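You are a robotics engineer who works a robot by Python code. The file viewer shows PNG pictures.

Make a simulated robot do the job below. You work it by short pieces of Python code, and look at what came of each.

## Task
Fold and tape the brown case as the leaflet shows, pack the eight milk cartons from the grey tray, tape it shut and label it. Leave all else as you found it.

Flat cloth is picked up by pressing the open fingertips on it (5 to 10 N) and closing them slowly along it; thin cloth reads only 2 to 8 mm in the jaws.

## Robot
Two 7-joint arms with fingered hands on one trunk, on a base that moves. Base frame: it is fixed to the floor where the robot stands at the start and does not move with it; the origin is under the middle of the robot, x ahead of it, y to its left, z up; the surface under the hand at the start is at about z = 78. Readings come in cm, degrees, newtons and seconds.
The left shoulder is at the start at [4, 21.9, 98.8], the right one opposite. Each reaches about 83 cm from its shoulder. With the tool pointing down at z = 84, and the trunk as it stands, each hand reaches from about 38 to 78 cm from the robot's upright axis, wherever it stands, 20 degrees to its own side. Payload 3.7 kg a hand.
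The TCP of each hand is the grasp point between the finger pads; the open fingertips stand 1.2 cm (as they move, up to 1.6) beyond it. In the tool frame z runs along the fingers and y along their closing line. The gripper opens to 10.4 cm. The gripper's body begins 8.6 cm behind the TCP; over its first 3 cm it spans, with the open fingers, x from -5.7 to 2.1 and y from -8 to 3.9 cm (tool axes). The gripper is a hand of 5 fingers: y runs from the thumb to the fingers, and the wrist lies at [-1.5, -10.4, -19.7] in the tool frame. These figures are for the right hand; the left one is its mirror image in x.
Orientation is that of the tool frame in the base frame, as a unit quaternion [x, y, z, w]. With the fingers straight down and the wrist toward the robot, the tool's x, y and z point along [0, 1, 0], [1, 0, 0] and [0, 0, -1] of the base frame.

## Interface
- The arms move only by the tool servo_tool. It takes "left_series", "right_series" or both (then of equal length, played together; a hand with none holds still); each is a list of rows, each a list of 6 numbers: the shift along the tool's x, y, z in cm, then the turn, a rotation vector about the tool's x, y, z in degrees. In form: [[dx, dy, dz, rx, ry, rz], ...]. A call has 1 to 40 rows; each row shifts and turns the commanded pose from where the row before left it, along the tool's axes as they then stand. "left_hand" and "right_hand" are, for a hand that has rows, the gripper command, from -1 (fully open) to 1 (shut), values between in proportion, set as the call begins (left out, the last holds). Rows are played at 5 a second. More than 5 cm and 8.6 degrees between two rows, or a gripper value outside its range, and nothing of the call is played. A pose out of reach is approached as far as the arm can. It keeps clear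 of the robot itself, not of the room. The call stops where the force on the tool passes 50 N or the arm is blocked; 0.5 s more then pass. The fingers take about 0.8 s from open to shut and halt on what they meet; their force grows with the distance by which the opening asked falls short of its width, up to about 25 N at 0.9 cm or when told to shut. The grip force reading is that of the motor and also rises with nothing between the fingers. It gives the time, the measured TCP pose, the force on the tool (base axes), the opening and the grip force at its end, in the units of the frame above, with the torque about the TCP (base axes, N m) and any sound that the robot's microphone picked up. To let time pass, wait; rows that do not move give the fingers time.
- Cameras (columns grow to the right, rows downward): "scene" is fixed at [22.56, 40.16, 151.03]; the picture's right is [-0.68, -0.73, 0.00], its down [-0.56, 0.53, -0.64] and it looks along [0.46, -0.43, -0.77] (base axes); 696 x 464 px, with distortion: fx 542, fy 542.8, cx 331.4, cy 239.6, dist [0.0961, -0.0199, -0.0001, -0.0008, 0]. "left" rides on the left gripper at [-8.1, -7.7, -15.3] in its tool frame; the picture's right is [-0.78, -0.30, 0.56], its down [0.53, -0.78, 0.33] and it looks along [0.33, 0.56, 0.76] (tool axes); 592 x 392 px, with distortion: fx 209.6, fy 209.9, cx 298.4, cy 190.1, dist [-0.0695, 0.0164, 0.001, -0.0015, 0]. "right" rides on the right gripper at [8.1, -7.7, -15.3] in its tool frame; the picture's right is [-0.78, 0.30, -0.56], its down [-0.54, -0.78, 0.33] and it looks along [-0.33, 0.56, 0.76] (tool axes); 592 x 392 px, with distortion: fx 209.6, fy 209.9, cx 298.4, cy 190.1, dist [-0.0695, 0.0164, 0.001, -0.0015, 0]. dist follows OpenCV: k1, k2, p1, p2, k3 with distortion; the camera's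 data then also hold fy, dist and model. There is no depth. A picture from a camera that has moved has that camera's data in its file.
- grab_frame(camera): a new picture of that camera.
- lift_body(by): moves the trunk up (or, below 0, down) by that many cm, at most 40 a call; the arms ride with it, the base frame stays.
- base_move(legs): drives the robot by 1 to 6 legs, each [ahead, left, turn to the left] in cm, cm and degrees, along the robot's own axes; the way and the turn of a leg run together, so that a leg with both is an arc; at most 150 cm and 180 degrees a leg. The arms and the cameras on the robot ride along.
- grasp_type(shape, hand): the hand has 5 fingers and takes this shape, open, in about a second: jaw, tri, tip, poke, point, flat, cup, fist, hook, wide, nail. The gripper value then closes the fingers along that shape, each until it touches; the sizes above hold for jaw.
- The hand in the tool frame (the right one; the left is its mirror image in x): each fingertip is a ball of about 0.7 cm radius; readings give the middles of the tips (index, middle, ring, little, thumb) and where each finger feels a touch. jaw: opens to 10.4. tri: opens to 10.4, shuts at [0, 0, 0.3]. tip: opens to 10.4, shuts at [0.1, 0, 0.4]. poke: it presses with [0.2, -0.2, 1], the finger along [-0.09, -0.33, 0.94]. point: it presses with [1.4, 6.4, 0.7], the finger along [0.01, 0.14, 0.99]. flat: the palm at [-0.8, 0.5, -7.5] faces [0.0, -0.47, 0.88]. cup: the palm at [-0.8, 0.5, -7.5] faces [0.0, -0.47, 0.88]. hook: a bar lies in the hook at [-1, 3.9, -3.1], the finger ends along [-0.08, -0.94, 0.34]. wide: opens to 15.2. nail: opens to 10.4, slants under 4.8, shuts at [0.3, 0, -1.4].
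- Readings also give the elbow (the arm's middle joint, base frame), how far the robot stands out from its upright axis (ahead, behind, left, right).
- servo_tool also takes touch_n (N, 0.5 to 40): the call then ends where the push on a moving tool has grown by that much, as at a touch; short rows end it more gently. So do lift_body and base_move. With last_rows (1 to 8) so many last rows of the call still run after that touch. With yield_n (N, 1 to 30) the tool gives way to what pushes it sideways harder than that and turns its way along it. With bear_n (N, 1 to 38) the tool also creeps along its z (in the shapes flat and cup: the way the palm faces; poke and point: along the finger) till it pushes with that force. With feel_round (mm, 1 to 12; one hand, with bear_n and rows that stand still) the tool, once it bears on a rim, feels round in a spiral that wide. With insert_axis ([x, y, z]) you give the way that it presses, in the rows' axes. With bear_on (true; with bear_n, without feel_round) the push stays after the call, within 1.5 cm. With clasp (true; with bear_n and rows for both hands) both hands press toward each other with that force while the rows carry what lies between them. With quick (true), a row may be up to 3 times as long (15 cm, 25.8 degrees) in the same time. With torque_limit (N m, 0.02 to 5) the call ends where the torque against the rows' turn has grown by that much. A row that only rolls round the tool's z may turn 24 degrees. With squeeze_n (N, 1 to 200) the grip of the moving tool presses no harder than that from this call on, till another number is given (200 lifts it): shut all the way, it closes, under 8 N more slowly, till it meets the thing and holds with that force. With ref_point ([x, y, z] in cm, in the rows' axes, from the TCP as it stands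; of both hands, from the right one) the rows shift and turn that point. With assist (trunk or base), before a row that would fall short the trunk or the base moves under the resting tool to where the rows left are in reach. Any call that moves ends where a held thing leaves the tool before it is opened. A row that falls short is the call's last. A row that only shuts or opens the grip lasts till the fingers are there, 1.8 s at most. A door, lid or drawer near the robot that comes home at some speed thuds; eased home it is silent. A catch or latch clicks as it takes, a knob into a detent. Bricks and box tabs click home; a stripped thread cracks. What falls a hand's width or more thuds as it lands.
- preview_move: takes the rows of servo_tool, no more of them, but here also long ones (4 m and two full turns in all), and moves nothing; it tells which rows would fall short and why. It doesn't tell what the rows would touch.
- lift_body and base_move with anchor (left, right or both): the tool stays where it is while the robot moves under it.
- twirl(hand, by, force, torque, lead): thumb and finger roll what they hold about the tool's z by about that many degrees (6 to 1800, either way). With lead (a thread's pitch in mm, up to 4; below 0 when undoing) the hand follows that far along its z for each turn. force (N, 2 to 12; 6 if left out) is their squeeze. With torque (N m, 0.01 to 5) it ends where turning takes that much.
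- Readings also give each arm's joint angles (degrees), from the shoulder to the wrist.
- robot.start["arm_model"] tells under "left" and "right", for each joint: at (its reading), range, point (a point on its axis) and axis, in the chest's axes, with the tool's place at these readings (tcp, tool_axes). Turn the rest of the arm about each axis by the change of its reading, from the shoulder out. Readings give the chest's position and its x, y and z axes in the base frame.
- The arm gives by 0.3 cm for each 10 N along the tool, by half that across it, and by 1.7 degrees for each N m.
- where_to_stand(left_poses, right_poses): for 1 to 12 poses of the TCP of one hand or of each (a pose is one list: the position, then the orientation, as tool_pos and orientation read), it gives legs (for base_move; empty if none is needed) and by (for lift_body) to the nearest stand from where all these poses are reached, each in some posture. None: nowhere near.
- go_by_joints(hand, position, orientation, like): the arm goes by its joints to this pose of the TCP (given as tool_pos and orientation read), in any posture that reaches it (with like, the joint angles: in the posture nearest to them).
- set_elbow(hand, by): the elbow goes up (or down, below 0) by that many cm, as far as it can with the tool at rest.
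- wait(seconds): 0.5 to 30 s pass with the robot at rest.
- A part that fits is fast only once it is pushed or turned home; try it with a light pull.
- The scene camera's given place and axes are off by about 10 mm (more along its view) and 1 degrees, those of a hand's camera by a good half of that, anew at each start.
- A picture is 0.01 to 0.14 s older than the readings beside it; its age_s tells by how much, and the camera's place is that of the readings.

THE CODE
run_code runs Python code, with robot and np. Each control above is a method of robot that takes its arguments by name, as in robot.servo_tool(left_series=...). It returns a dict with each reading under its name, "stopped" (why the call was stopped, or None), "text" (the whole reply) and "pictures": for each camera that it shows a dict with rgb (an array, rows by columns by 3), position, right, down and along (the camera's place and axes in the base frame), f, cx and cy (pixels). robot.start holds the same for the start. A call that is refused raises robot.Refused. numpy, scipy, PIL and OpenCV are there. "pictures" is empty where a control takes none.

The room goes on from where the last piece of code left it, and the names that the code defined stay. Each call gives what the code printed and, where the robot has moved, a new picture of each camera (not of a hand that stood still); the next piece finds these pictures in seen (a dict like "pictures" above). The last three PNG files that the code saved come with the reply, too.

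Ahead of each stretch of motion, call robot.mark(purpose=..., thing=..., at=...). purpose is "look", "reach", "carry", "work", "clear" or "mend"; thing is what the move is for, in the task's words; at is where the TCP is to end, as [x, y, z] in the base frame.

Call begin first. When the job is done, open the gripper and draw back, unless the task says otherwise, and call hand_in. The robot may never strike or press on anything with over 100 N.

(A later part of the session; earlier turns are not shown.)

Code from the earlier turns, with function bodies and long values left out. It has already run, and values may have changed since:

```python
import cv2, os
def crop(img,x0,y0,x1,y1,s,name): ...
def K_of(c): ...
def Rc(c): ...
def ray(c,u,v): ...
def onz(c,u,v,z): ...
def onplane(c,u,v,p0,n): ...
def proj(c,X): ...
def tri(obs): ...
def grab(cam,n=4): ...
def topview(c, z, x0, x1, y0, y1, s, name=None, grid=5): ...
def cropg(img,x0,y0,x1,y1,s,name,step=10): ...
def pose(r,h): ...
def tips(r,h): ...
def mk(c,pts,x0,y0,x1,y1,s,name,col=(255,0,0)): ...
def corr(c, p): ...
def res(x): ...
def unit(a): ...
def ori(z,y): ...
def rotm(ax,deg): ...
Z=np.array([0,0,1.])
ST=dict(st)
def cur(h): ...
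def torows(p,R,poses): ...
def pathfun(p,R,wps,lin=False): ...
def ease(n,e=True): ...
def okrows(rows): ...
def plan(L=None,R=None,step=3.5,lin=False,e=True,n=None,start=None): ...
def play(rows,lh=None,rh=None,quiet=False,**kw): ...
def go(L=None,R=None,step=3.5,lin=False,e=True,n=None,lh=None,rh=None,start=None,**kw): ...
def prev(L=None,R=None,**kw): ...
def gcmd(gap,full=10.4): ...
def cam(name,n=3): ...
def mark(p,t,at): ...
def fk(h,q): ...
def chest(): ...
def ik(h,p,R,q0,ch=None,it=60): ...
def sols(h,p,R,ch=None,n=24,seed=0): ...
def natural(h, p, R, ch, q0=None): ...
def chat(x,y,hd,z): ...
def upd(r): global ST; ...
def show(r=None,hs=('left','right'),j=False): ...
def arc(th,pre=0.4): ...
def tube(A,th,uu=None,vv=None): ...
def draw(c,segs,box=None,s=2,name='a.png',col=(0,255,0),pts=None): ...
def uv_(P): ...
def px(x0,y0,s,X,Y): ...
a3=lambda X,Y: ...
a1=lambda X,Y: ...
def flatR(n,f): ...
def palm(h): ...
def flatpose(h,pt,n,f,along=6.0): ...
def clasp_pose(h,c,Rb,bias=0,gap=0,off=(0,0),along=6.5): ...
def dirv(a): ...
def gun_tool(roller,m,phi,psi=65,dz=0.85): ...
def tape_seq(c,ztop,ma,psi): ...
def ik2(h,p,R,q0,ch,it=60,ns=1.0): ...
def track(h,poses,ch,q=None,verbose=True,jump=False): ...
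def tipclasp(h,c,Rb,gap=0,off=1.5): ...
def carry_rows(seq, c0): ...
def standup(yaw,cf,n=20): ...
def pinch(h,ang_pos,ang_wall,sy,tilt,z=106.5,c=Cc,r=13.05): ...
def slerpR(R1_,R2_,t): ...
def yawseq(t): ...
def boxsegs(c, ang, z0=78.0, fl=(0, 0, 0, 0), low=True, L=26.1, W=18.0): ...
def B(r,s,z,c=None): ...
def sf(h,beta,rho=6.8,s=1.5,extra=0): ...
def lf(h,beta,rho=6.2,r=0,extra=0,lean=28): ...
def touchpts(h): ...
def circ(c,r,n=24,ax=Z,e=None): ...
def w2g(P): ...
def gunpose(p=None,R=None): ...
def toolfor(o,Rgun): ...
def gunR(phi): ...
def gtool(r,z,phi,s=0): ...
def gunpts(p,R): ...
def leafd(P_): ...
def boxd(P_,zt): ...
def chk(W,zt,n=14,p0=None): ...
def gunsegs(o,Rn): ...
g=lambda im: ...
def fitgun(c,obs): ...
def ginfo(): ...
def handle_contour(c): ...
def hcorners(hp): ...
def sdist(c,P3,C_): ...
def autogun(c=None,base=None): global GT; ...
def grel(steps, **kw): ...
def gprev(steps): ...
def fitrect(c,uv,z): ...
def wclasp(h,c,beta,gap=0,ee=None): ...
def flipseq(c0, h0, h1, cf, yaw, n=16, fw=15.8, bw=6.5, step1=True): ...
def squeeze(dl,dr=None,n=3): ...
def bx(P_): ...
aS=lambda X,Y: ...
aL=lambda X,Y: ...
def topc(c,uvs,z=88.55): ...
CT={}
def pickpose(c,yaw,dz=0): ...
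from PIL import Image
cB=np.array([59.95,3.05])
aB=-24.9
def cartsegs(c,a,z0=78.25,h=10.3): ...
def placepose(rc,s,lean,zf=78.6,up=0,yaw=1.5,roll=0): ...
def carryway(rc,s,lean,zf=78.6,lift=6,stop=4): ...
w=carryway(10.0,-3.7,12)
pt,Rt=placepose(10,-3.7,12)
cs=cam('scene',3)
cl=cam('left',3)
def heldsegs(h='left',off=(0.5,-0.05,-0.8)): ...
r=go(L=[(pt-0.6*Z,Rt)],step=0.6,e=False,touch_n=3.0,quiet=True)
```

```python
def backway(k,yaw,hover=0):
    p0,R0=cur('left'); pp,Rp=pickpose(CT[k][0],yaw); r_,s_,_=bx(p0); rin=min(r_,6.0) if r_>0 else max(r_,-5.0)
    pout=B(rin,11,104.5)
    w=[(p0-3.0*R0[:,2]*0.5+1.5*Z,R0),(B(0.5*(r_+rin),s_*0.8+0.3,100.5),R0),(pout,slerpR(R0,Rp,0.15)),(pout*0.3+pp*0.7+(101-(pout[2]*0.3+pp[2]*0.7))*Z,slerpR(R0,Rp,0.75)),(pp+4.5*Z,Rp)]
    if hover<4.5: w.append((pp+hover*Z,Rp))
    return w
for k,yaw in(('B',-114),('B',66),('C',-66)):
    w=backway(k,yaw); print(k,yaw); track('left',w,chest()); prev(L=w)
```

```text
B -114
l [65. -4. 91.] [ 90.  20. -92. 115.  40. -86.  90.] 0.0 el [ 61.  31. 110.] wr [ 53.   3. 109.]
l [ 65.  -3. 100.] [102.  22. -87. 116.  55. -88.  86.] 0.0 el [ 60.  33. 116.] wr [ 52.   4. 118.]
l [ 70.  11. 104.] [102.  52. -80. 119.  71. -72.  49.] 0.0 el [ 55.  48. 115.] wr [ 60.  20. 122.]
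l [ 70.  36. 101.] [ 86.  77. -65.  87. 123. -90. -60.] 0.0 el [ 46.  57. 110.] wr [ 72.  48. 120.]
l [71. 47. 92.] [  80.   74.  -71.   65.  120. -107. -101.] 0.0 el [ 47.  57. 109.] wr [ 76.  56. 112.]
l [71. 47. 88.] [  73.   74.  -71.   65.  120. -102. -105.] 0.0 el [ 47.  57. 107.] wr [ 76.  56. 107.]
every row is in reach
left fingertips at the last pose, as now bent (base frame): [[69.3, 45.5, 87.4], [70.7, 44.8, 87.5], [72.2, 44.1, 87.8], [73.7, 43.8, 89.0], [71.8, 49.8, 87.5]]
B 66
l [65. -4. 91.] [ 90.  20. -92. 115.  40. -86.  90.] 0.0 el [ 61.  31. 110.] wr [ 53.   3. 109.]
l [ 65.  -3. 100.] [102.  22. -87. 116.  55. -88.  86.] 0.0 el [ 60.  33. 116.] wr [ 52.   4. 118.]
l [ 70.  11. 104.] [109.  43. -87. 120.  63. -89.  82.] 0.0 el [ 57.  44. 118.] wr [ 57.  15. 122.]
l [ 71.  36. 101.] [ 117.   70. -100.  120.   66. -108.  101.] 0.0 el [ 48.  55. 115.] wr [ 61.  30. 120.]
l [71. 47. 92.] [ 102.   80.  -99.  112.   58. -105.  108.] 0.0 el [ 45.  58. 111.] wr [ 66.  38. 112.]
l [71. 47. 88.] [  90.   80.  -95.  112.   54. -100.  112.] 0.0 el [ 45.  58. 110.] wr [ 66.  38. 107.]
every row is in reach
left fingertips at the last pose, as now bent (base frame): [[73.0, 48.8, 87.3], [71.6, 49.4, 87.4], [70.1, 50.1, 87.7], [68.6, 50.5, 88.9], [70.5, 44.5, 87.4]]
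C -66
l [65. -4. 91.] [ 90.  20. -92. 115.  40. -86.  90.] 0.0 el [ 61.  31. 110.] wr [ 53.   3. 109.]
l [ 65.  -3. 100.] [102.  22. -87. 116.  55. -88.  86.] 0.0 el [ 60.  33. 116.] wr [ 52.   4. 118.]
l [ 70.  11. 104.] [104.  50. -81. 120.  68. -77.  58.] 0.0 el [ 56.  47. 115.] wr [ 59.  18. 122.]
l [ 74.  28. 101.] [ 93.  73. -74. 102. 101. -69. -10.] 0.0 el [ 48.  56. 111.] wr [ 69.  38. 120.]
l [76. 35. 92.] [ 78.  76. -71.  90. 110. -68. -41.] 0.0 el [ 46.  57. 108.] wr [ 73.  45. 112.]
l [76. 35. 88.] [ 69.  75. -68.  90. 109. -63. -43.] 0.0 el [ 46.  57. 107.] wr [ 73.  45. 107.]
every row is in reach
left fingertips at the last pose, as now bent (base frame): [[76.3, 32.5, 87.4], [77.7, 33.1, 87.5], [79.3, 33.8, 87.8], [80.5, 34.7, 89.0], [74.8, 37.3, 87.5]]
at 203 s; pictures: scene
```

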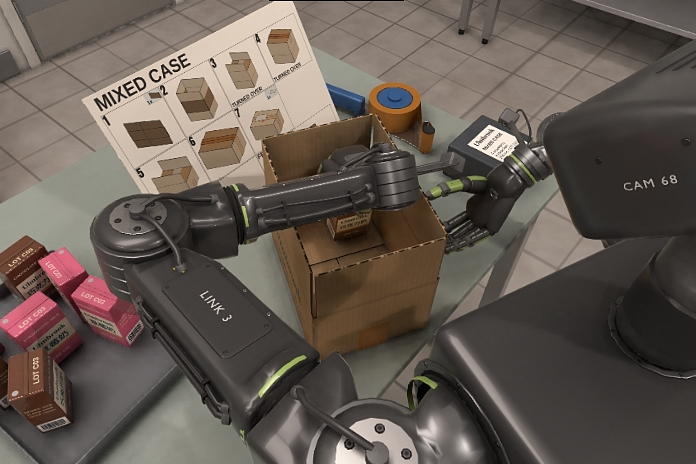

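```python
def release_and_next(k,yaw,gap=4.9,hover=0,gap2=6.2):
    w=backway(k,yaw,hover)
    mark('clear','milk carton',w[1][0])
    rows=plan(L=w[:2],step=3.5); rows['left_series']=[[0.]*6]*3+rows['left_series']
    r=play(rows,lh=gcmd(gap),quiet=True); show(r,['left'])
    if r['stopped']: return r
    global pic_l
    pic_l=cam('left',1)
    mark('reach','milk carton',w[-1][0])
    r=go(L=w[2:],step=4.2,lh=gcmd(gap2),quiet=True); show(r,['left'],j=True); return r
r=release_and_next('B',-114,hover=4.5)
cs=cam('scene',3); cl=cam('left',3)
def inbox(rc,s,zf=78.6): return cartsegs(B(rc-0.04*s,s,0)[:2],aB+91.5,z0=zf)
draw(cs,inbox(10,-3.7),(240,100,470,380),4,'a.png'); draw(cl,sum([cartsegs(*CT[k]) for k in 'BCDEFGH'],[]),None,2,'b.png');
```

```text
t=205.9 stop=
 l p=[65.11, -2.76, 100.68] F=[0.0, 0.2, 0.1] T=[0.02, 0.01, 0.0] gap=4.94 g=0.1
t=209.8 stop=
 l p=[70.6, 47.53, 92.1] F=[-0.2, -0.2, 0.5] T=[0.04, -0.01, -0.01] gap=6.22 g=0.1 q=[82.1, 74.2, -74.6, 64.3, 120.9, -106.6, -102.1] el=[46.94, 56.86, 108.83]
at 210 s; pictures: scene, left, a.png, b.png
```

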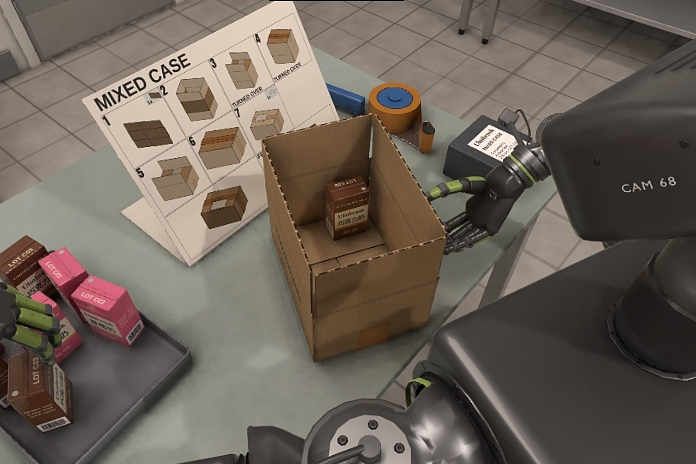

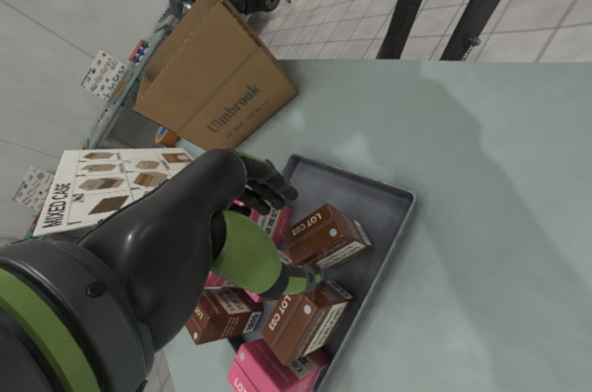

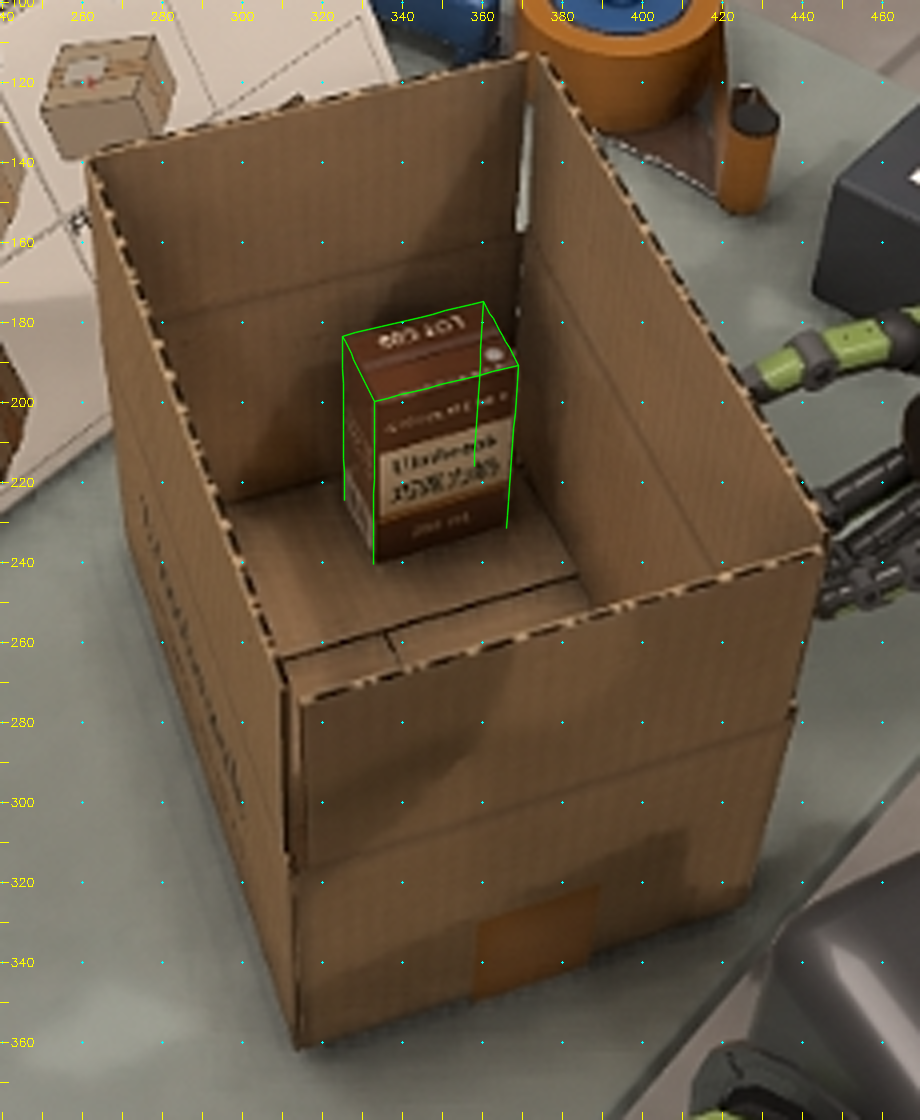

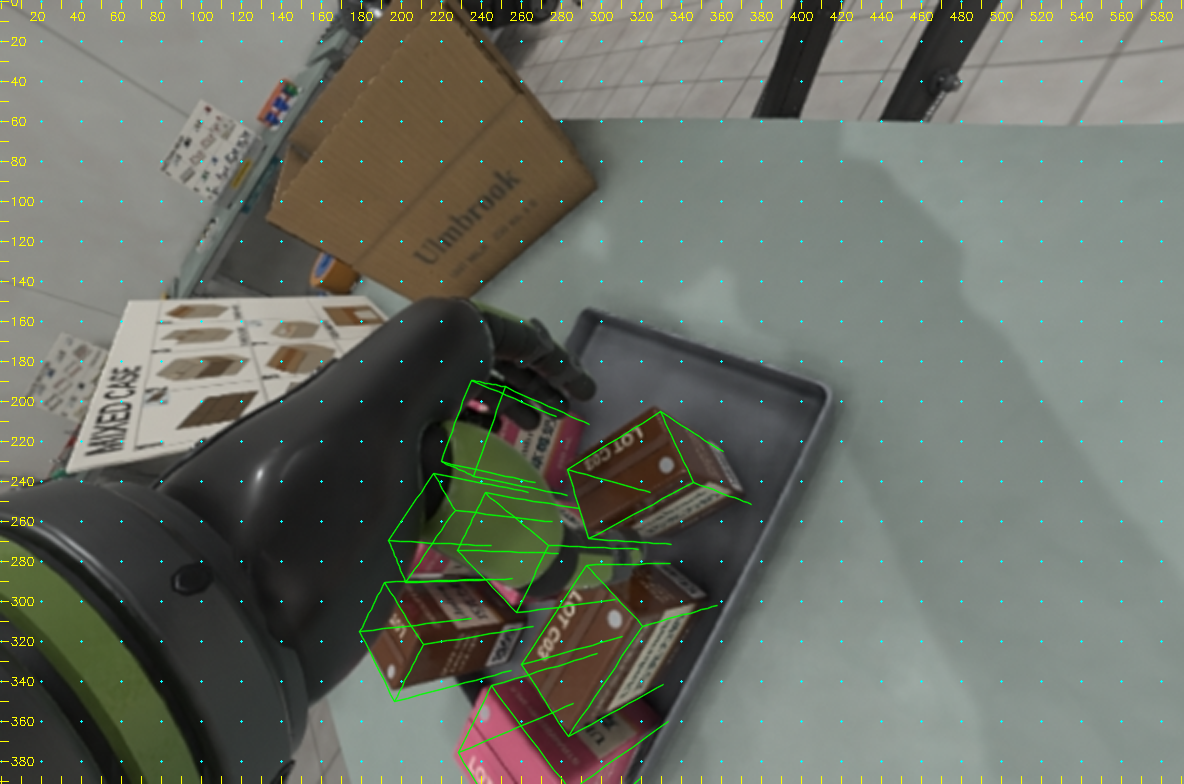

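```python
def pinch(k,yaw):
    pp,Rp=pickpose(CT[k][0],yaw)
    if np.linalg.norm(cur('left')[0]-pp)>0.5:
        r=go(L=[(pp,Rp)],step=2.5,quiet=True)
        if r['stopped']: show(r,['left']); return False
    r=upd(robot.servo_tool(left_series=[[0]*6],left_hand=gcmd(2.8),squeeze_n=10)); show(r,['left'])
    t=r.get('left_touch') or [None]*5
    return 3.0<r['left_finger_gap']<4.3 and t[4] is not None and sum(x is not None for x in t[:3])>=2
def carry(rc,s,lean,zf=78.6,lift=6,stop=1.2,w=None):
    pt,Rt=placepose(rc,s,lean,zf); w=w or carryway(rc,s,lean,zf,lift,stop)
    r=robot.preview_move(**plan(L=w,step=4.5,e=False))
    if 'fall short' in r['text'] or 'falls short' in r['text']: print(r['text']); return None
    mark('carry','milk carton',pt)
    r=go(L=w,step=4.0,quiet=True); show(r,['left'],j=True); print(bx(cur('left')[0]),bx(pt)); return r
def setdown(rc,s,lean,zf=78.6,tn=3.0):
    pt,Rt=placepose(rc,s,lean,zf)
    r=go(L=[(pt-0.6*Z,Rt)],step=0.5,e=False,touch_n=tn,quiet=True); show(r,['left']); print(bx(cur('left')[0]),bx(pt)); return r
if pinch('B',-114):
    r=carry(10,3.3,12)
    if r and not r['stopped'] and np.linalg.norm(np.array(r['left_wrist_force'])-[0,0,-2.5])<2.0: setdown(10,3.3,12)
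cs=cam('scene',3); cl=cam('left',3)
draw(cl,heldsegs()+inbox(10,-3.7),None,2,'a.png');
```

```text
t=212.7 stop=
 l p=[70.69, 47.09, 87.64] F=[0.9, 0.2, -0.2] T=[0.01, -0.06, -0.02] gap=3.54 g=10.2 touch=[[-0.62, 1.99, 0.44], [1.03, 1.85, 0.36], [2.85, 1.79, 0.01], None, [-0.02, -2.15, 0.34]]
  left_mean force: [0.03, -0.38, 0.31]
  right_mean force: [0.07, -0.27, 0.1]
t=218.3 stop=
 l p=[68.07, 2.39, 89.69] F=[0.6, -0.4, -3.1] T=[0.04, 0.04, -0.01] gap=3.41 g=9.9 touch=[[-0.6, 1.9, 0.46], [1.05, 1.88, 0.44], [2.68, 1.79, 0.01], None, [-0.01, -2.09, 0.31]] q=[92.3, 33.1, -97.6, 120.9, 38.5, -77.9, 88.1] el=[59.95, 38.38, 110.28]
[ 7.64  2.82 89.69] [ 7.91  2.75 88.32]
t=219.8 stop=stopped in row 4 (left hand): the force on the tool changed by as much as was asked; the commanded pose now li
 l p=[68.32, 2.26, 88.34] F=[-0.4, 0.6, -1.5] T=[0.02, -0.01, 0.02] gap=3.46 g=9.9 touch=[[-0.64, 1.94, 0.39], [1.07, 1.87, 0.38], [2.66, 1.77, -0.02], None, [-0.02, -2.12, 0.25]]
[ 7.92  2.81 88.34] [ 7.91  2.75 88.32]
at 220 s; pictures: scene, left, a.png
```

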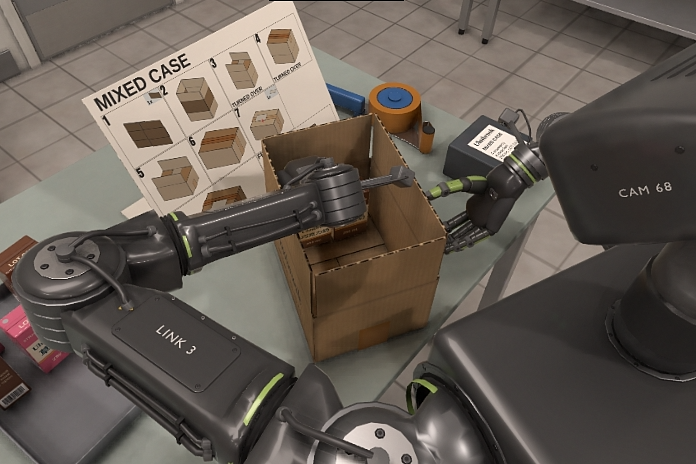

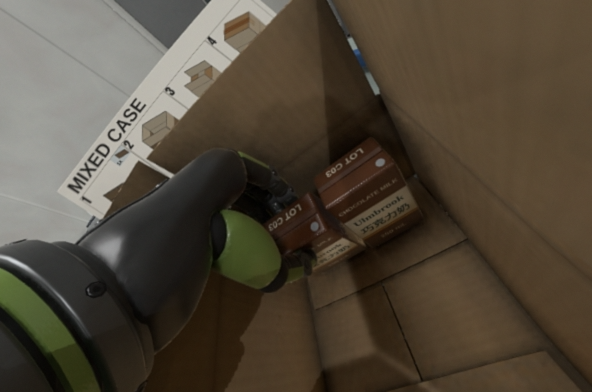

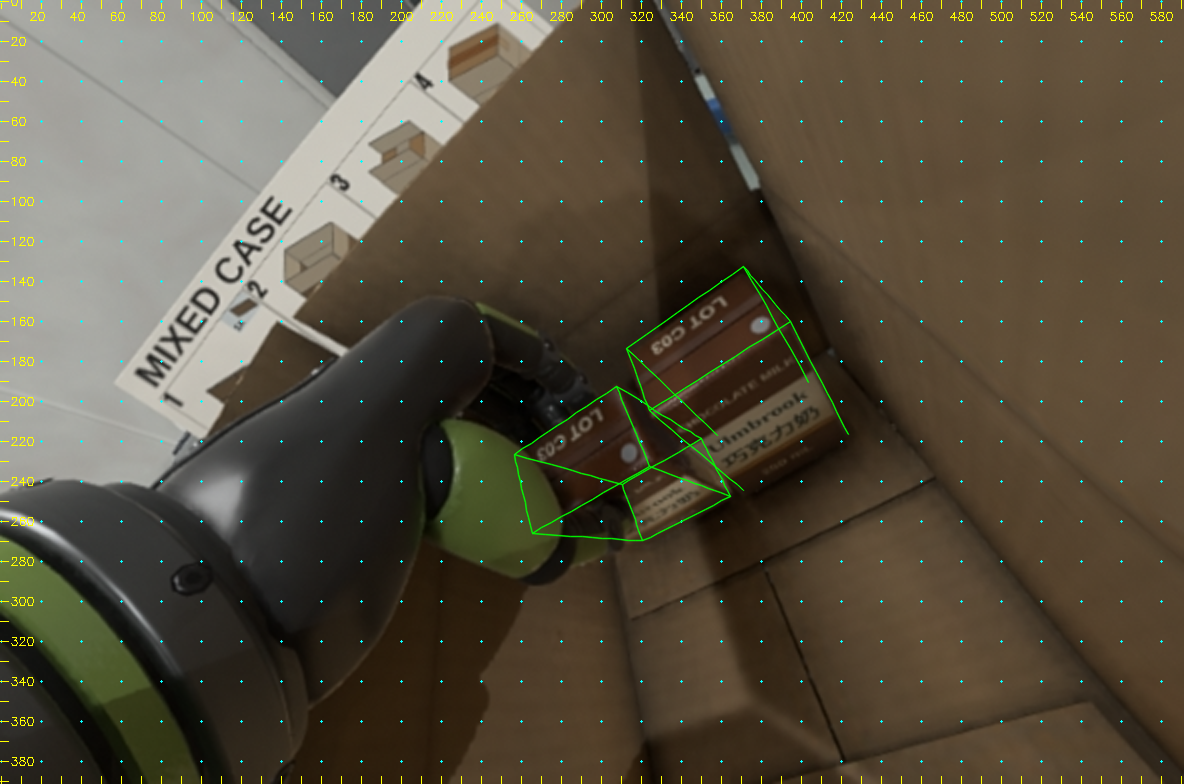

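```python
CT['C']=(CT['C'][0]-0.2*dirv(24),CT['C'][1]) if False else (CT['C'][0]-0.2*dirv(24)[:2],CT['C'][1])
r=release_and_next('C',-66,hover=0)
cs=cam('scene',3)
draw(cs,inbox(10,-3.7)+inbox(10,3.3),(240,100,470,380),4,'a.png');
if not r['stopped']: ok=pinch('C',-66); print(ok)
```

```text
t=222.5 stop=
 l p=[67.27, 2.47, 100.45] F=[-0.3, -0.2, -0.3] T=[0.02, 0.01, 0.02] gap=4.92 g=0.1
t=225.9 stop=
 l p=[75.79, 34.84, 87.82] F=[-0.9, -1.0, -0.4] T=[0.01, 0.03, -0.01] gap=6.03 g=0.1 q=[80.8, 76.2, -83.5, 90.0, 112.8, -58.8, -44.7] el=[46.3, 57.32, 108.86]
t=227.2 stop=
 l p=[75.78, 34.84, 87.82] F=[0.0, -0.1, -0.1] T=[-0.03, 0.01, -0.02] gap=3.64 g=10.0 touch=[[-0.52, 2.05, 0.38], [1.09, 1.99, 0.43], [2.78, 1.89, 0.06], [4.4, 2.17, -1.01], [-0.12, -2.0, 0.3]]
  left_mean force: [0.02, 0.12, -0.22]
  right_mean force: [-0.16, -0.13, -0.2]
True
at 227 s; pictures: scene, left, a.png
```

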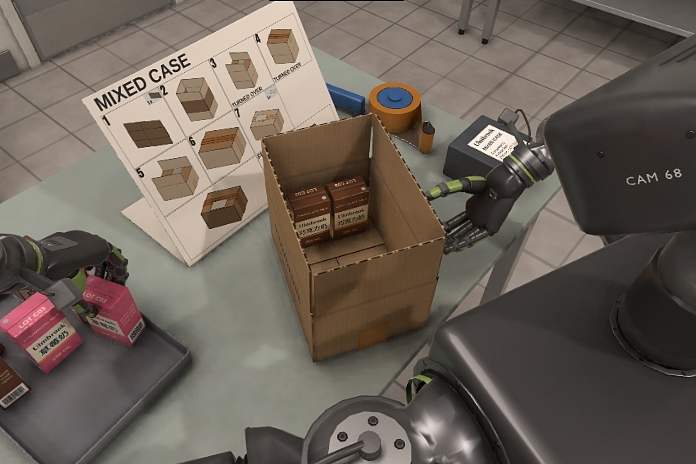

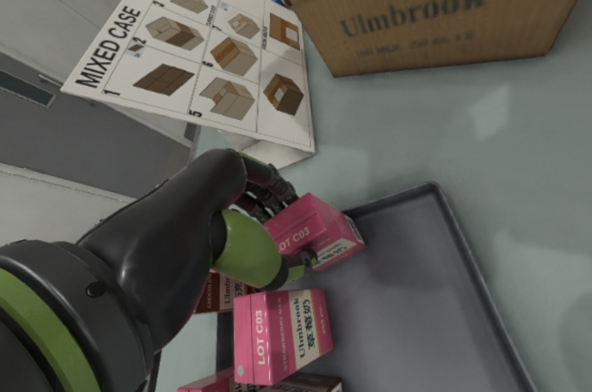

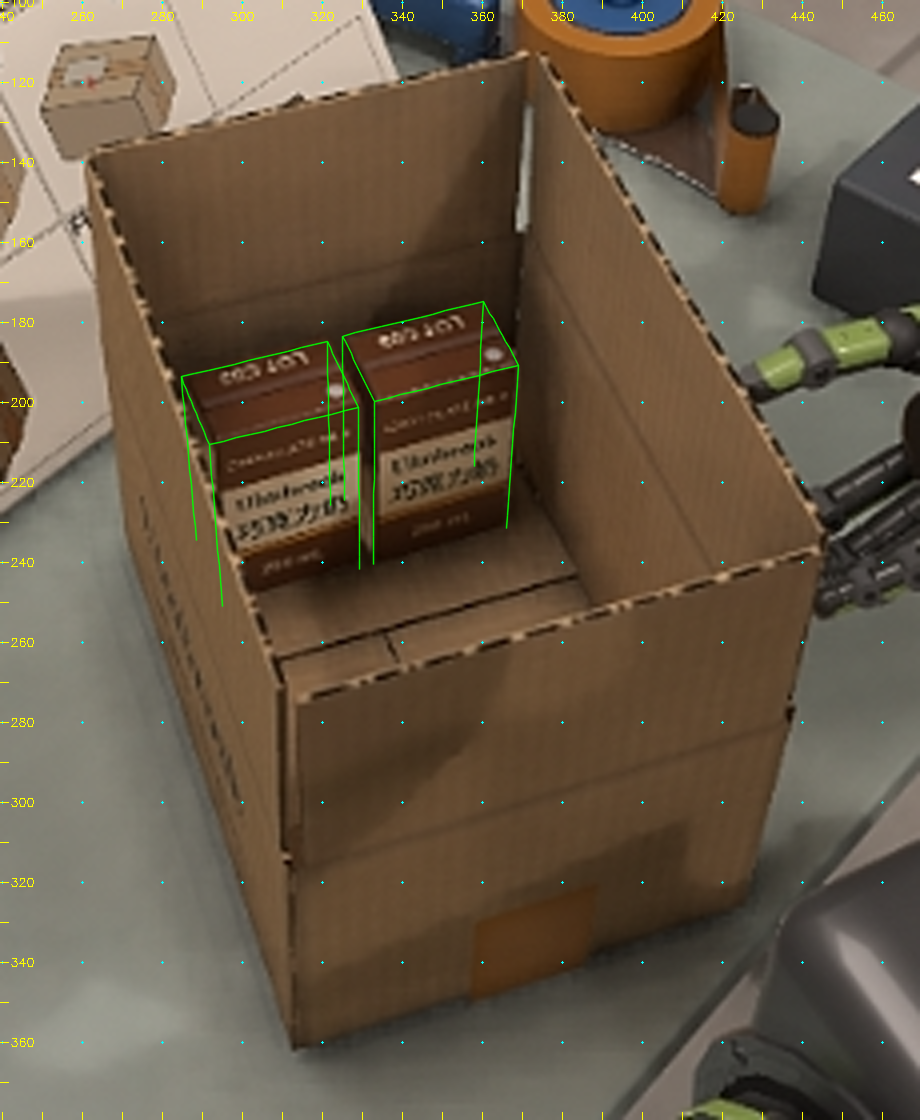

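```python
r=carry(5.2,-3.9,8,zf=78.5)
if r and not r['stopped'] and np.linalg.norm(np.array(r['left_wrist_force'])-[0,0,-2.5])<2.0: setdown(5.2,-3.9,8,zf=78.5)
cs=cam('scene',3); cl=cam('left',3)
draw(cs,sum([cartsegs(*CT[k]) for k in 'DEFGH'],[]),(0,220,200,464),4,'a.png');
draw(cs,heldsegs(off=(0.7,0,-0.75)),(240,100,470,380),4,'b.png');
```

```text
t=232.4 stop=
 l p=[61.89, -2.98, 89.18] F=[0.1, 0.7, -2.5] T=[-0.01, 0.03, -0.01] gap=3.65 g=9.9 touch=[[-0.54, 1.94, 0.34], [1.02, 2.05, 0.38], [2.68, 2.03, 0.03], None, [-0.06, -2.03, 0.27]] q=[95.6, 18.9, -101.2, 119.2, 44.6, -83.7, 98.9] el=[60.71, 30.78, 112.95]
[ 4.3  -4.65 89.18] [ 4.08 -4.43 88.19]
t=233.6 stop=stopped in row 3 (left hand): the force on the tool changed by as much as was asked; the commanded pose now li
 l p=[61.67, -2.79, 88.9] F=[-1.4, 0.9, -1.4] T=[0.01, 0.01, 0.03] gap=3.52 g=9.8 touch=[[-0.6, 2.01, 0.42], [1.14, 2.42, 0.27], [2.7, 1.85, 0.0], None, [0.07, -2.02, 0.3]]
[ 4.02 -4.57 88.9 ] [ 4.08 -4.43 88.19]
at 234 s; pictures: scene, left, a.png, b.png
```

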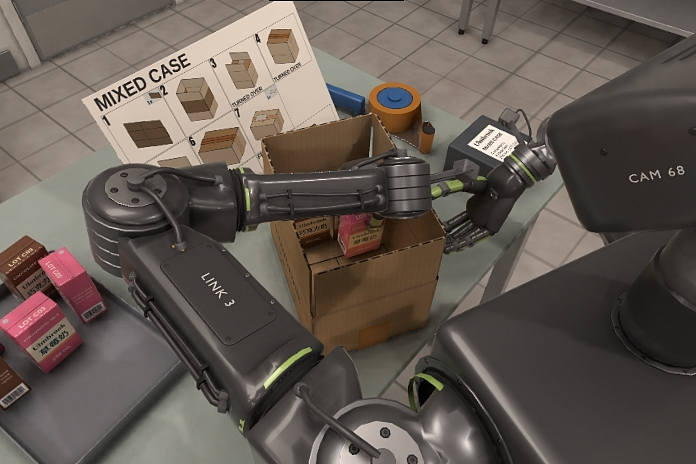

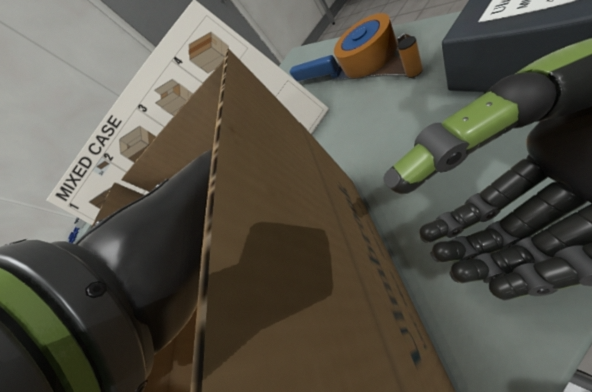

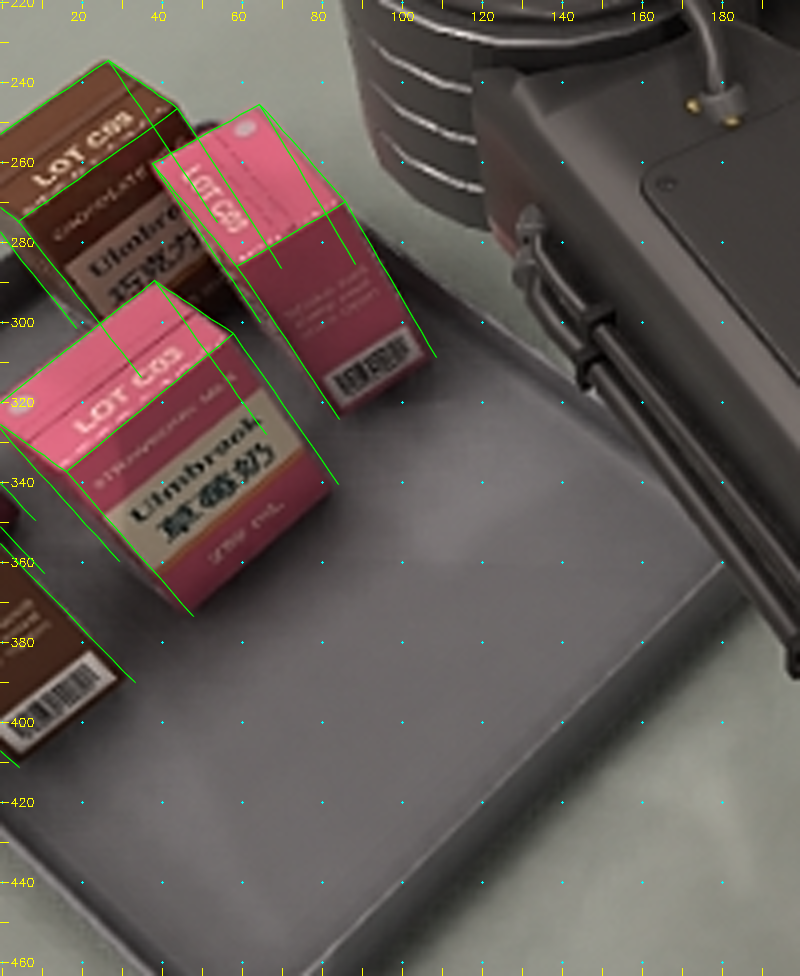

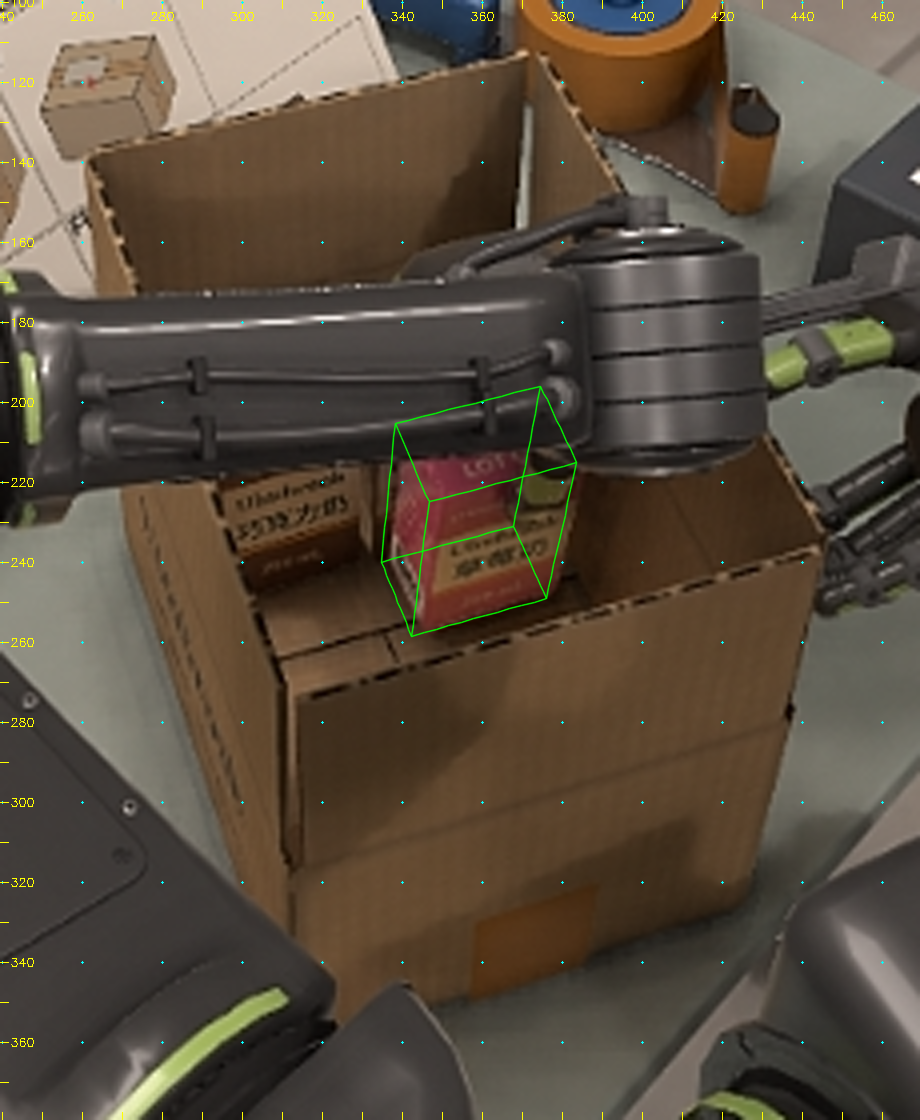

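```python
r=upd(robot.wait(seconds=0.5)); show(r,['left']); print(ST['left_fingertips'])
p,R=cur('left'); print([bx(p+R@np.array(t)) for t in ST['left_fingertips']])
cs=cam('scene',4)
draw(cs,inbox(10,-3.7)+inbox(10,3.3),(280,150,400,270),8,'a.png');
```

```text
t=234.1 stop=
 l p=[61.88, -2.87, 88.8] F=[-0.2, 0.6, -2.7] T=[0.02, -0.02, 0.0] gap=3.52 g=9.8 touch=[[-0.61, 2.01, 0.44], [1.21, 2.63, 0.29], [2.66, 1.9, 0.01], None, [-0.04, -1.91, 0.36]]
  left_mean force: [-0.6, 0.3, -1.71]
  right_mean force: [0.05, -0.19, -0.15]
[[-0.6, 2.51, 0.39], [1.25, 2.44, 0.31], [2.74, 2.41, -0.02], [4.24, 2.66, -1.2], [-0.08, -2.57, 0.31]]
[array([ 6.8 , -5.08, 88.76]), array([ 6.66, -3.24, 88.83]), array([ 6.55, -1.75, 89.16]), array([ 6.58, -0.25, 90.36]), array([ 1.74, -4.71, 88.13])]
at 234 s; pictures: scene, a.png
```

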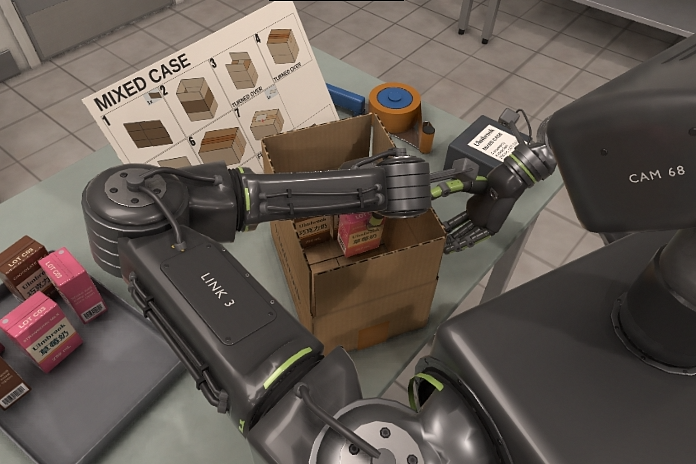

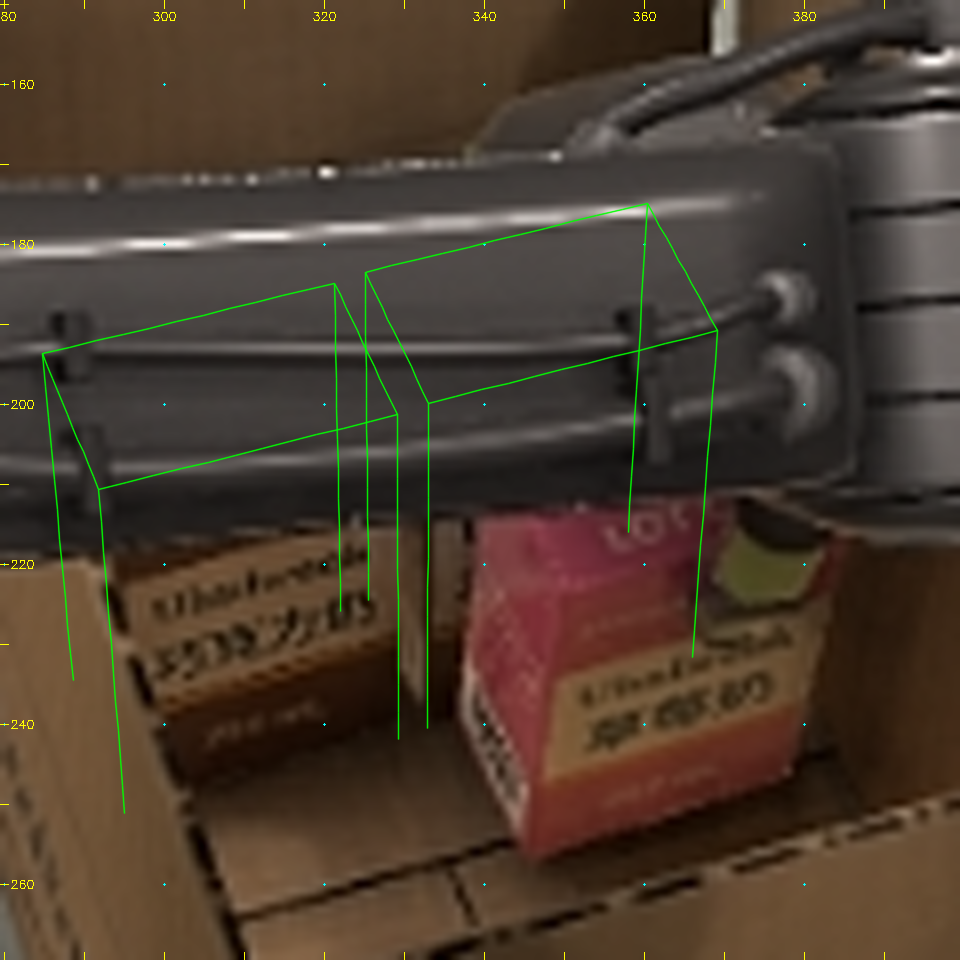

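```python
cl=cam('left',1); p,R=cur('left')
def fingerview(img,x=-0.6,name='a.png'):
    c=dict(cl); ys=np.arange(-8,9,0.02); zs=np.arange(-9,3,0.02); Y,Zz=np.meshgrid(ys,zs)
    P=p+np.stack([np.full(Y.size,x),Y.ravel(),Zz.ravel()],1)@R.T
    uv=proj(c,P).reshape(*Y.shape,2).astype(np.float32); im=g(cv2.remap(img,uv[...,0],uv[...,1],cv2.INTER_CUBIC))
    for y in range(-8,9): cv2.line(im,((y+8)*50,0),((y+8)*50,600),(0,160,160),1); cv2.putText(im,str(y),((y+8)*50+2,12),0,0.45,(255,255,0),1)
    for z in range(-9,3): cv2.line(im,(0,(z+9)*50),(850,(z+9)*50),(0,160,160),1); cv2.putText(im,str(z),(2,(z+9)*50-2),0,0.45,(255,255,0),1)
    Image.fromarray(im).save(name)
fingerview(pic_l['rgb'])
Image.fromarray(g(pic_l['rgb'])).resize((1184,784),Image.LANCZOS).save('b.png')
cropg(g(cam('right',3)['rgb']),260,130,440,320,5,'c.png');
```

```text
at 234 s; pictures: a.png, b.png, c.png
```

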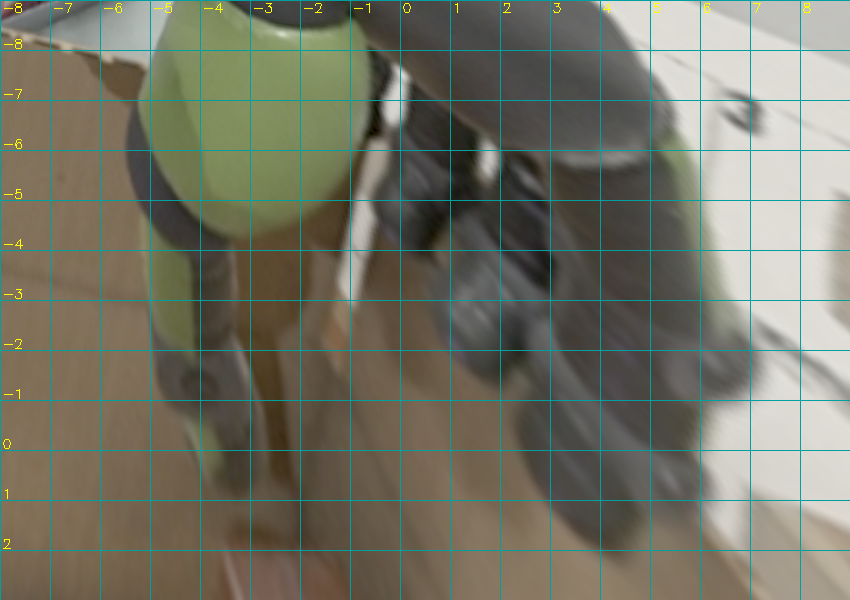

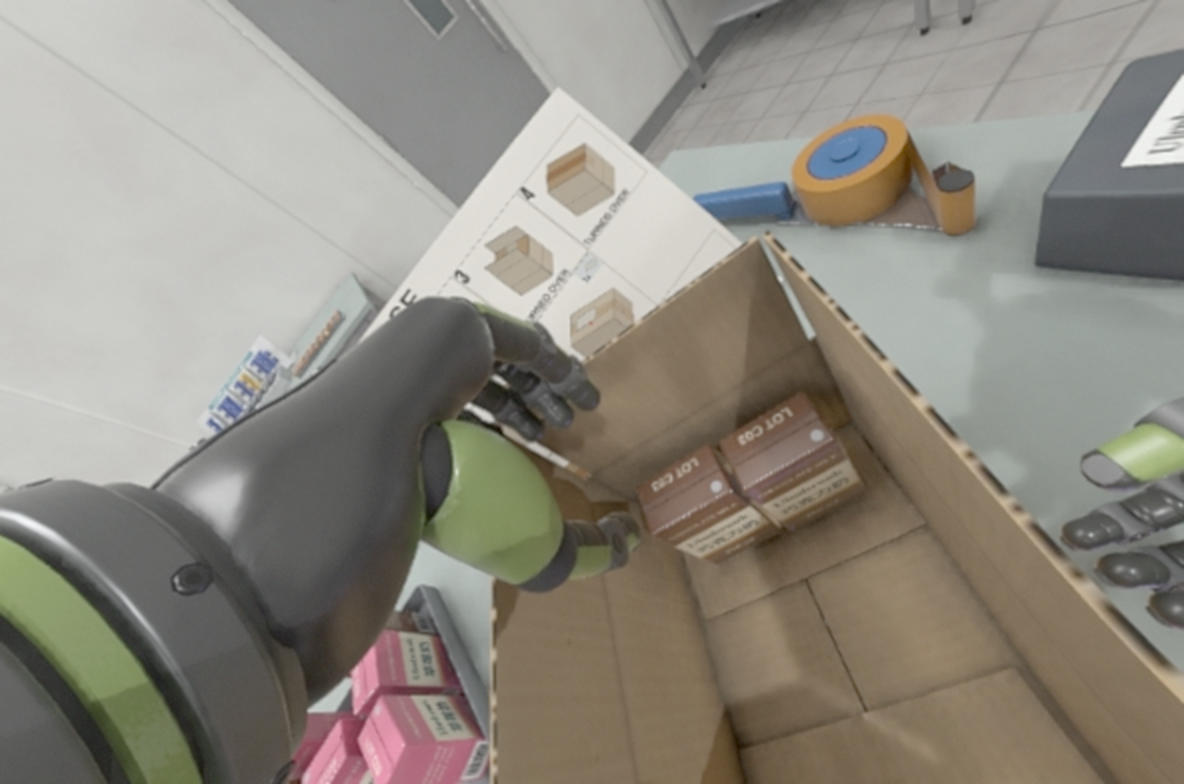

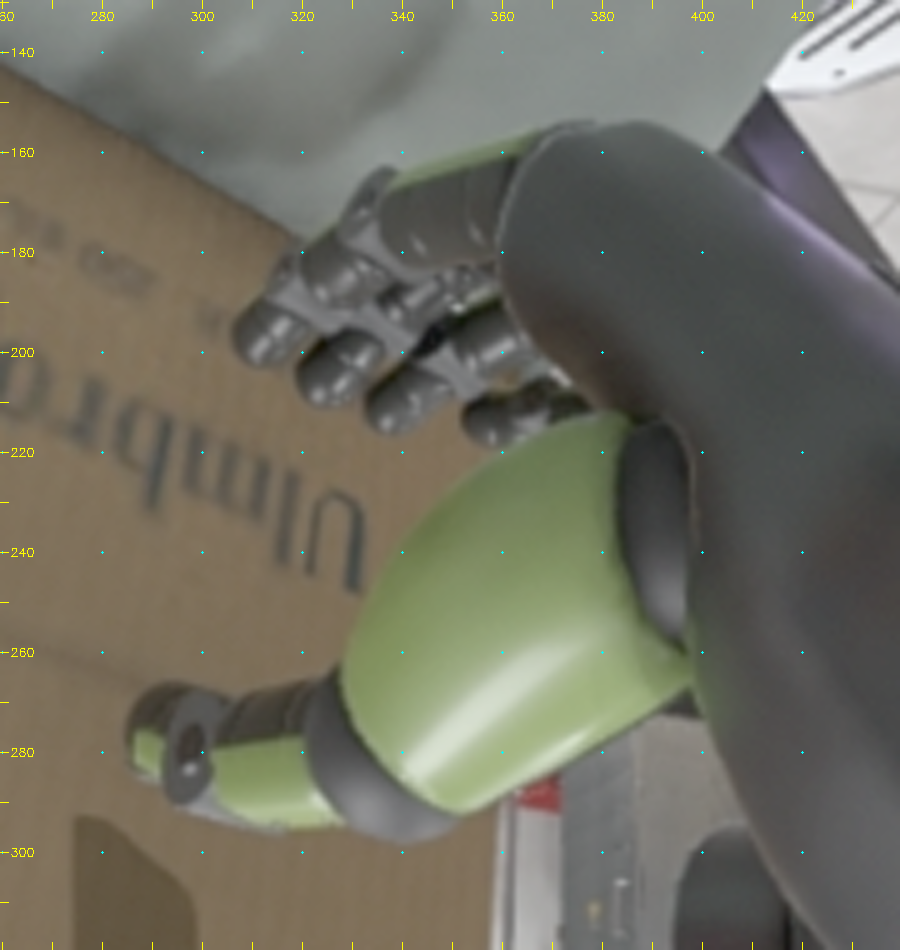

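```python
pt,Rt=placepose(5.3,-3.9,12,78.5)
mark('carry','milk carton',pt)
r=go(L=[(pt+0.5*Z,Rt),(pt,Rt)],step=1.0,quiet=True)
r=upd(robot.wait(seconds=0.5)); show(r,['left']); print(bx(cur('left')[0]),bx(pt))
cs=cam('scene',3)
draw(cs,heldsegs(off=(0.7,0,-0.75)),(280,150,400,270),8,'a.png');
```

```text
t=235.6 stop=
 l p=[61.0, -2.31, 88.17] F=[-0.4, -0.4, -1.2] T=[0.0, -0.01, 0.03] gap=3.52 g=10.3 touch=[[-0.55, 2.07, 0.36], [1.09, 1.86, 0.38], [2.7, 1.95, 0.05], None, [-0.03, -2.06, 0.25]]
  left_mean force: [0.18, 0.07, -1.44]
  right_mean force: [-0.01, -0.18, 0.21]
[ 3.21 -4.42 88.17] [ 3.5  -4.45 88.22]
at 236 s; pictures: scene, left, a.png
```

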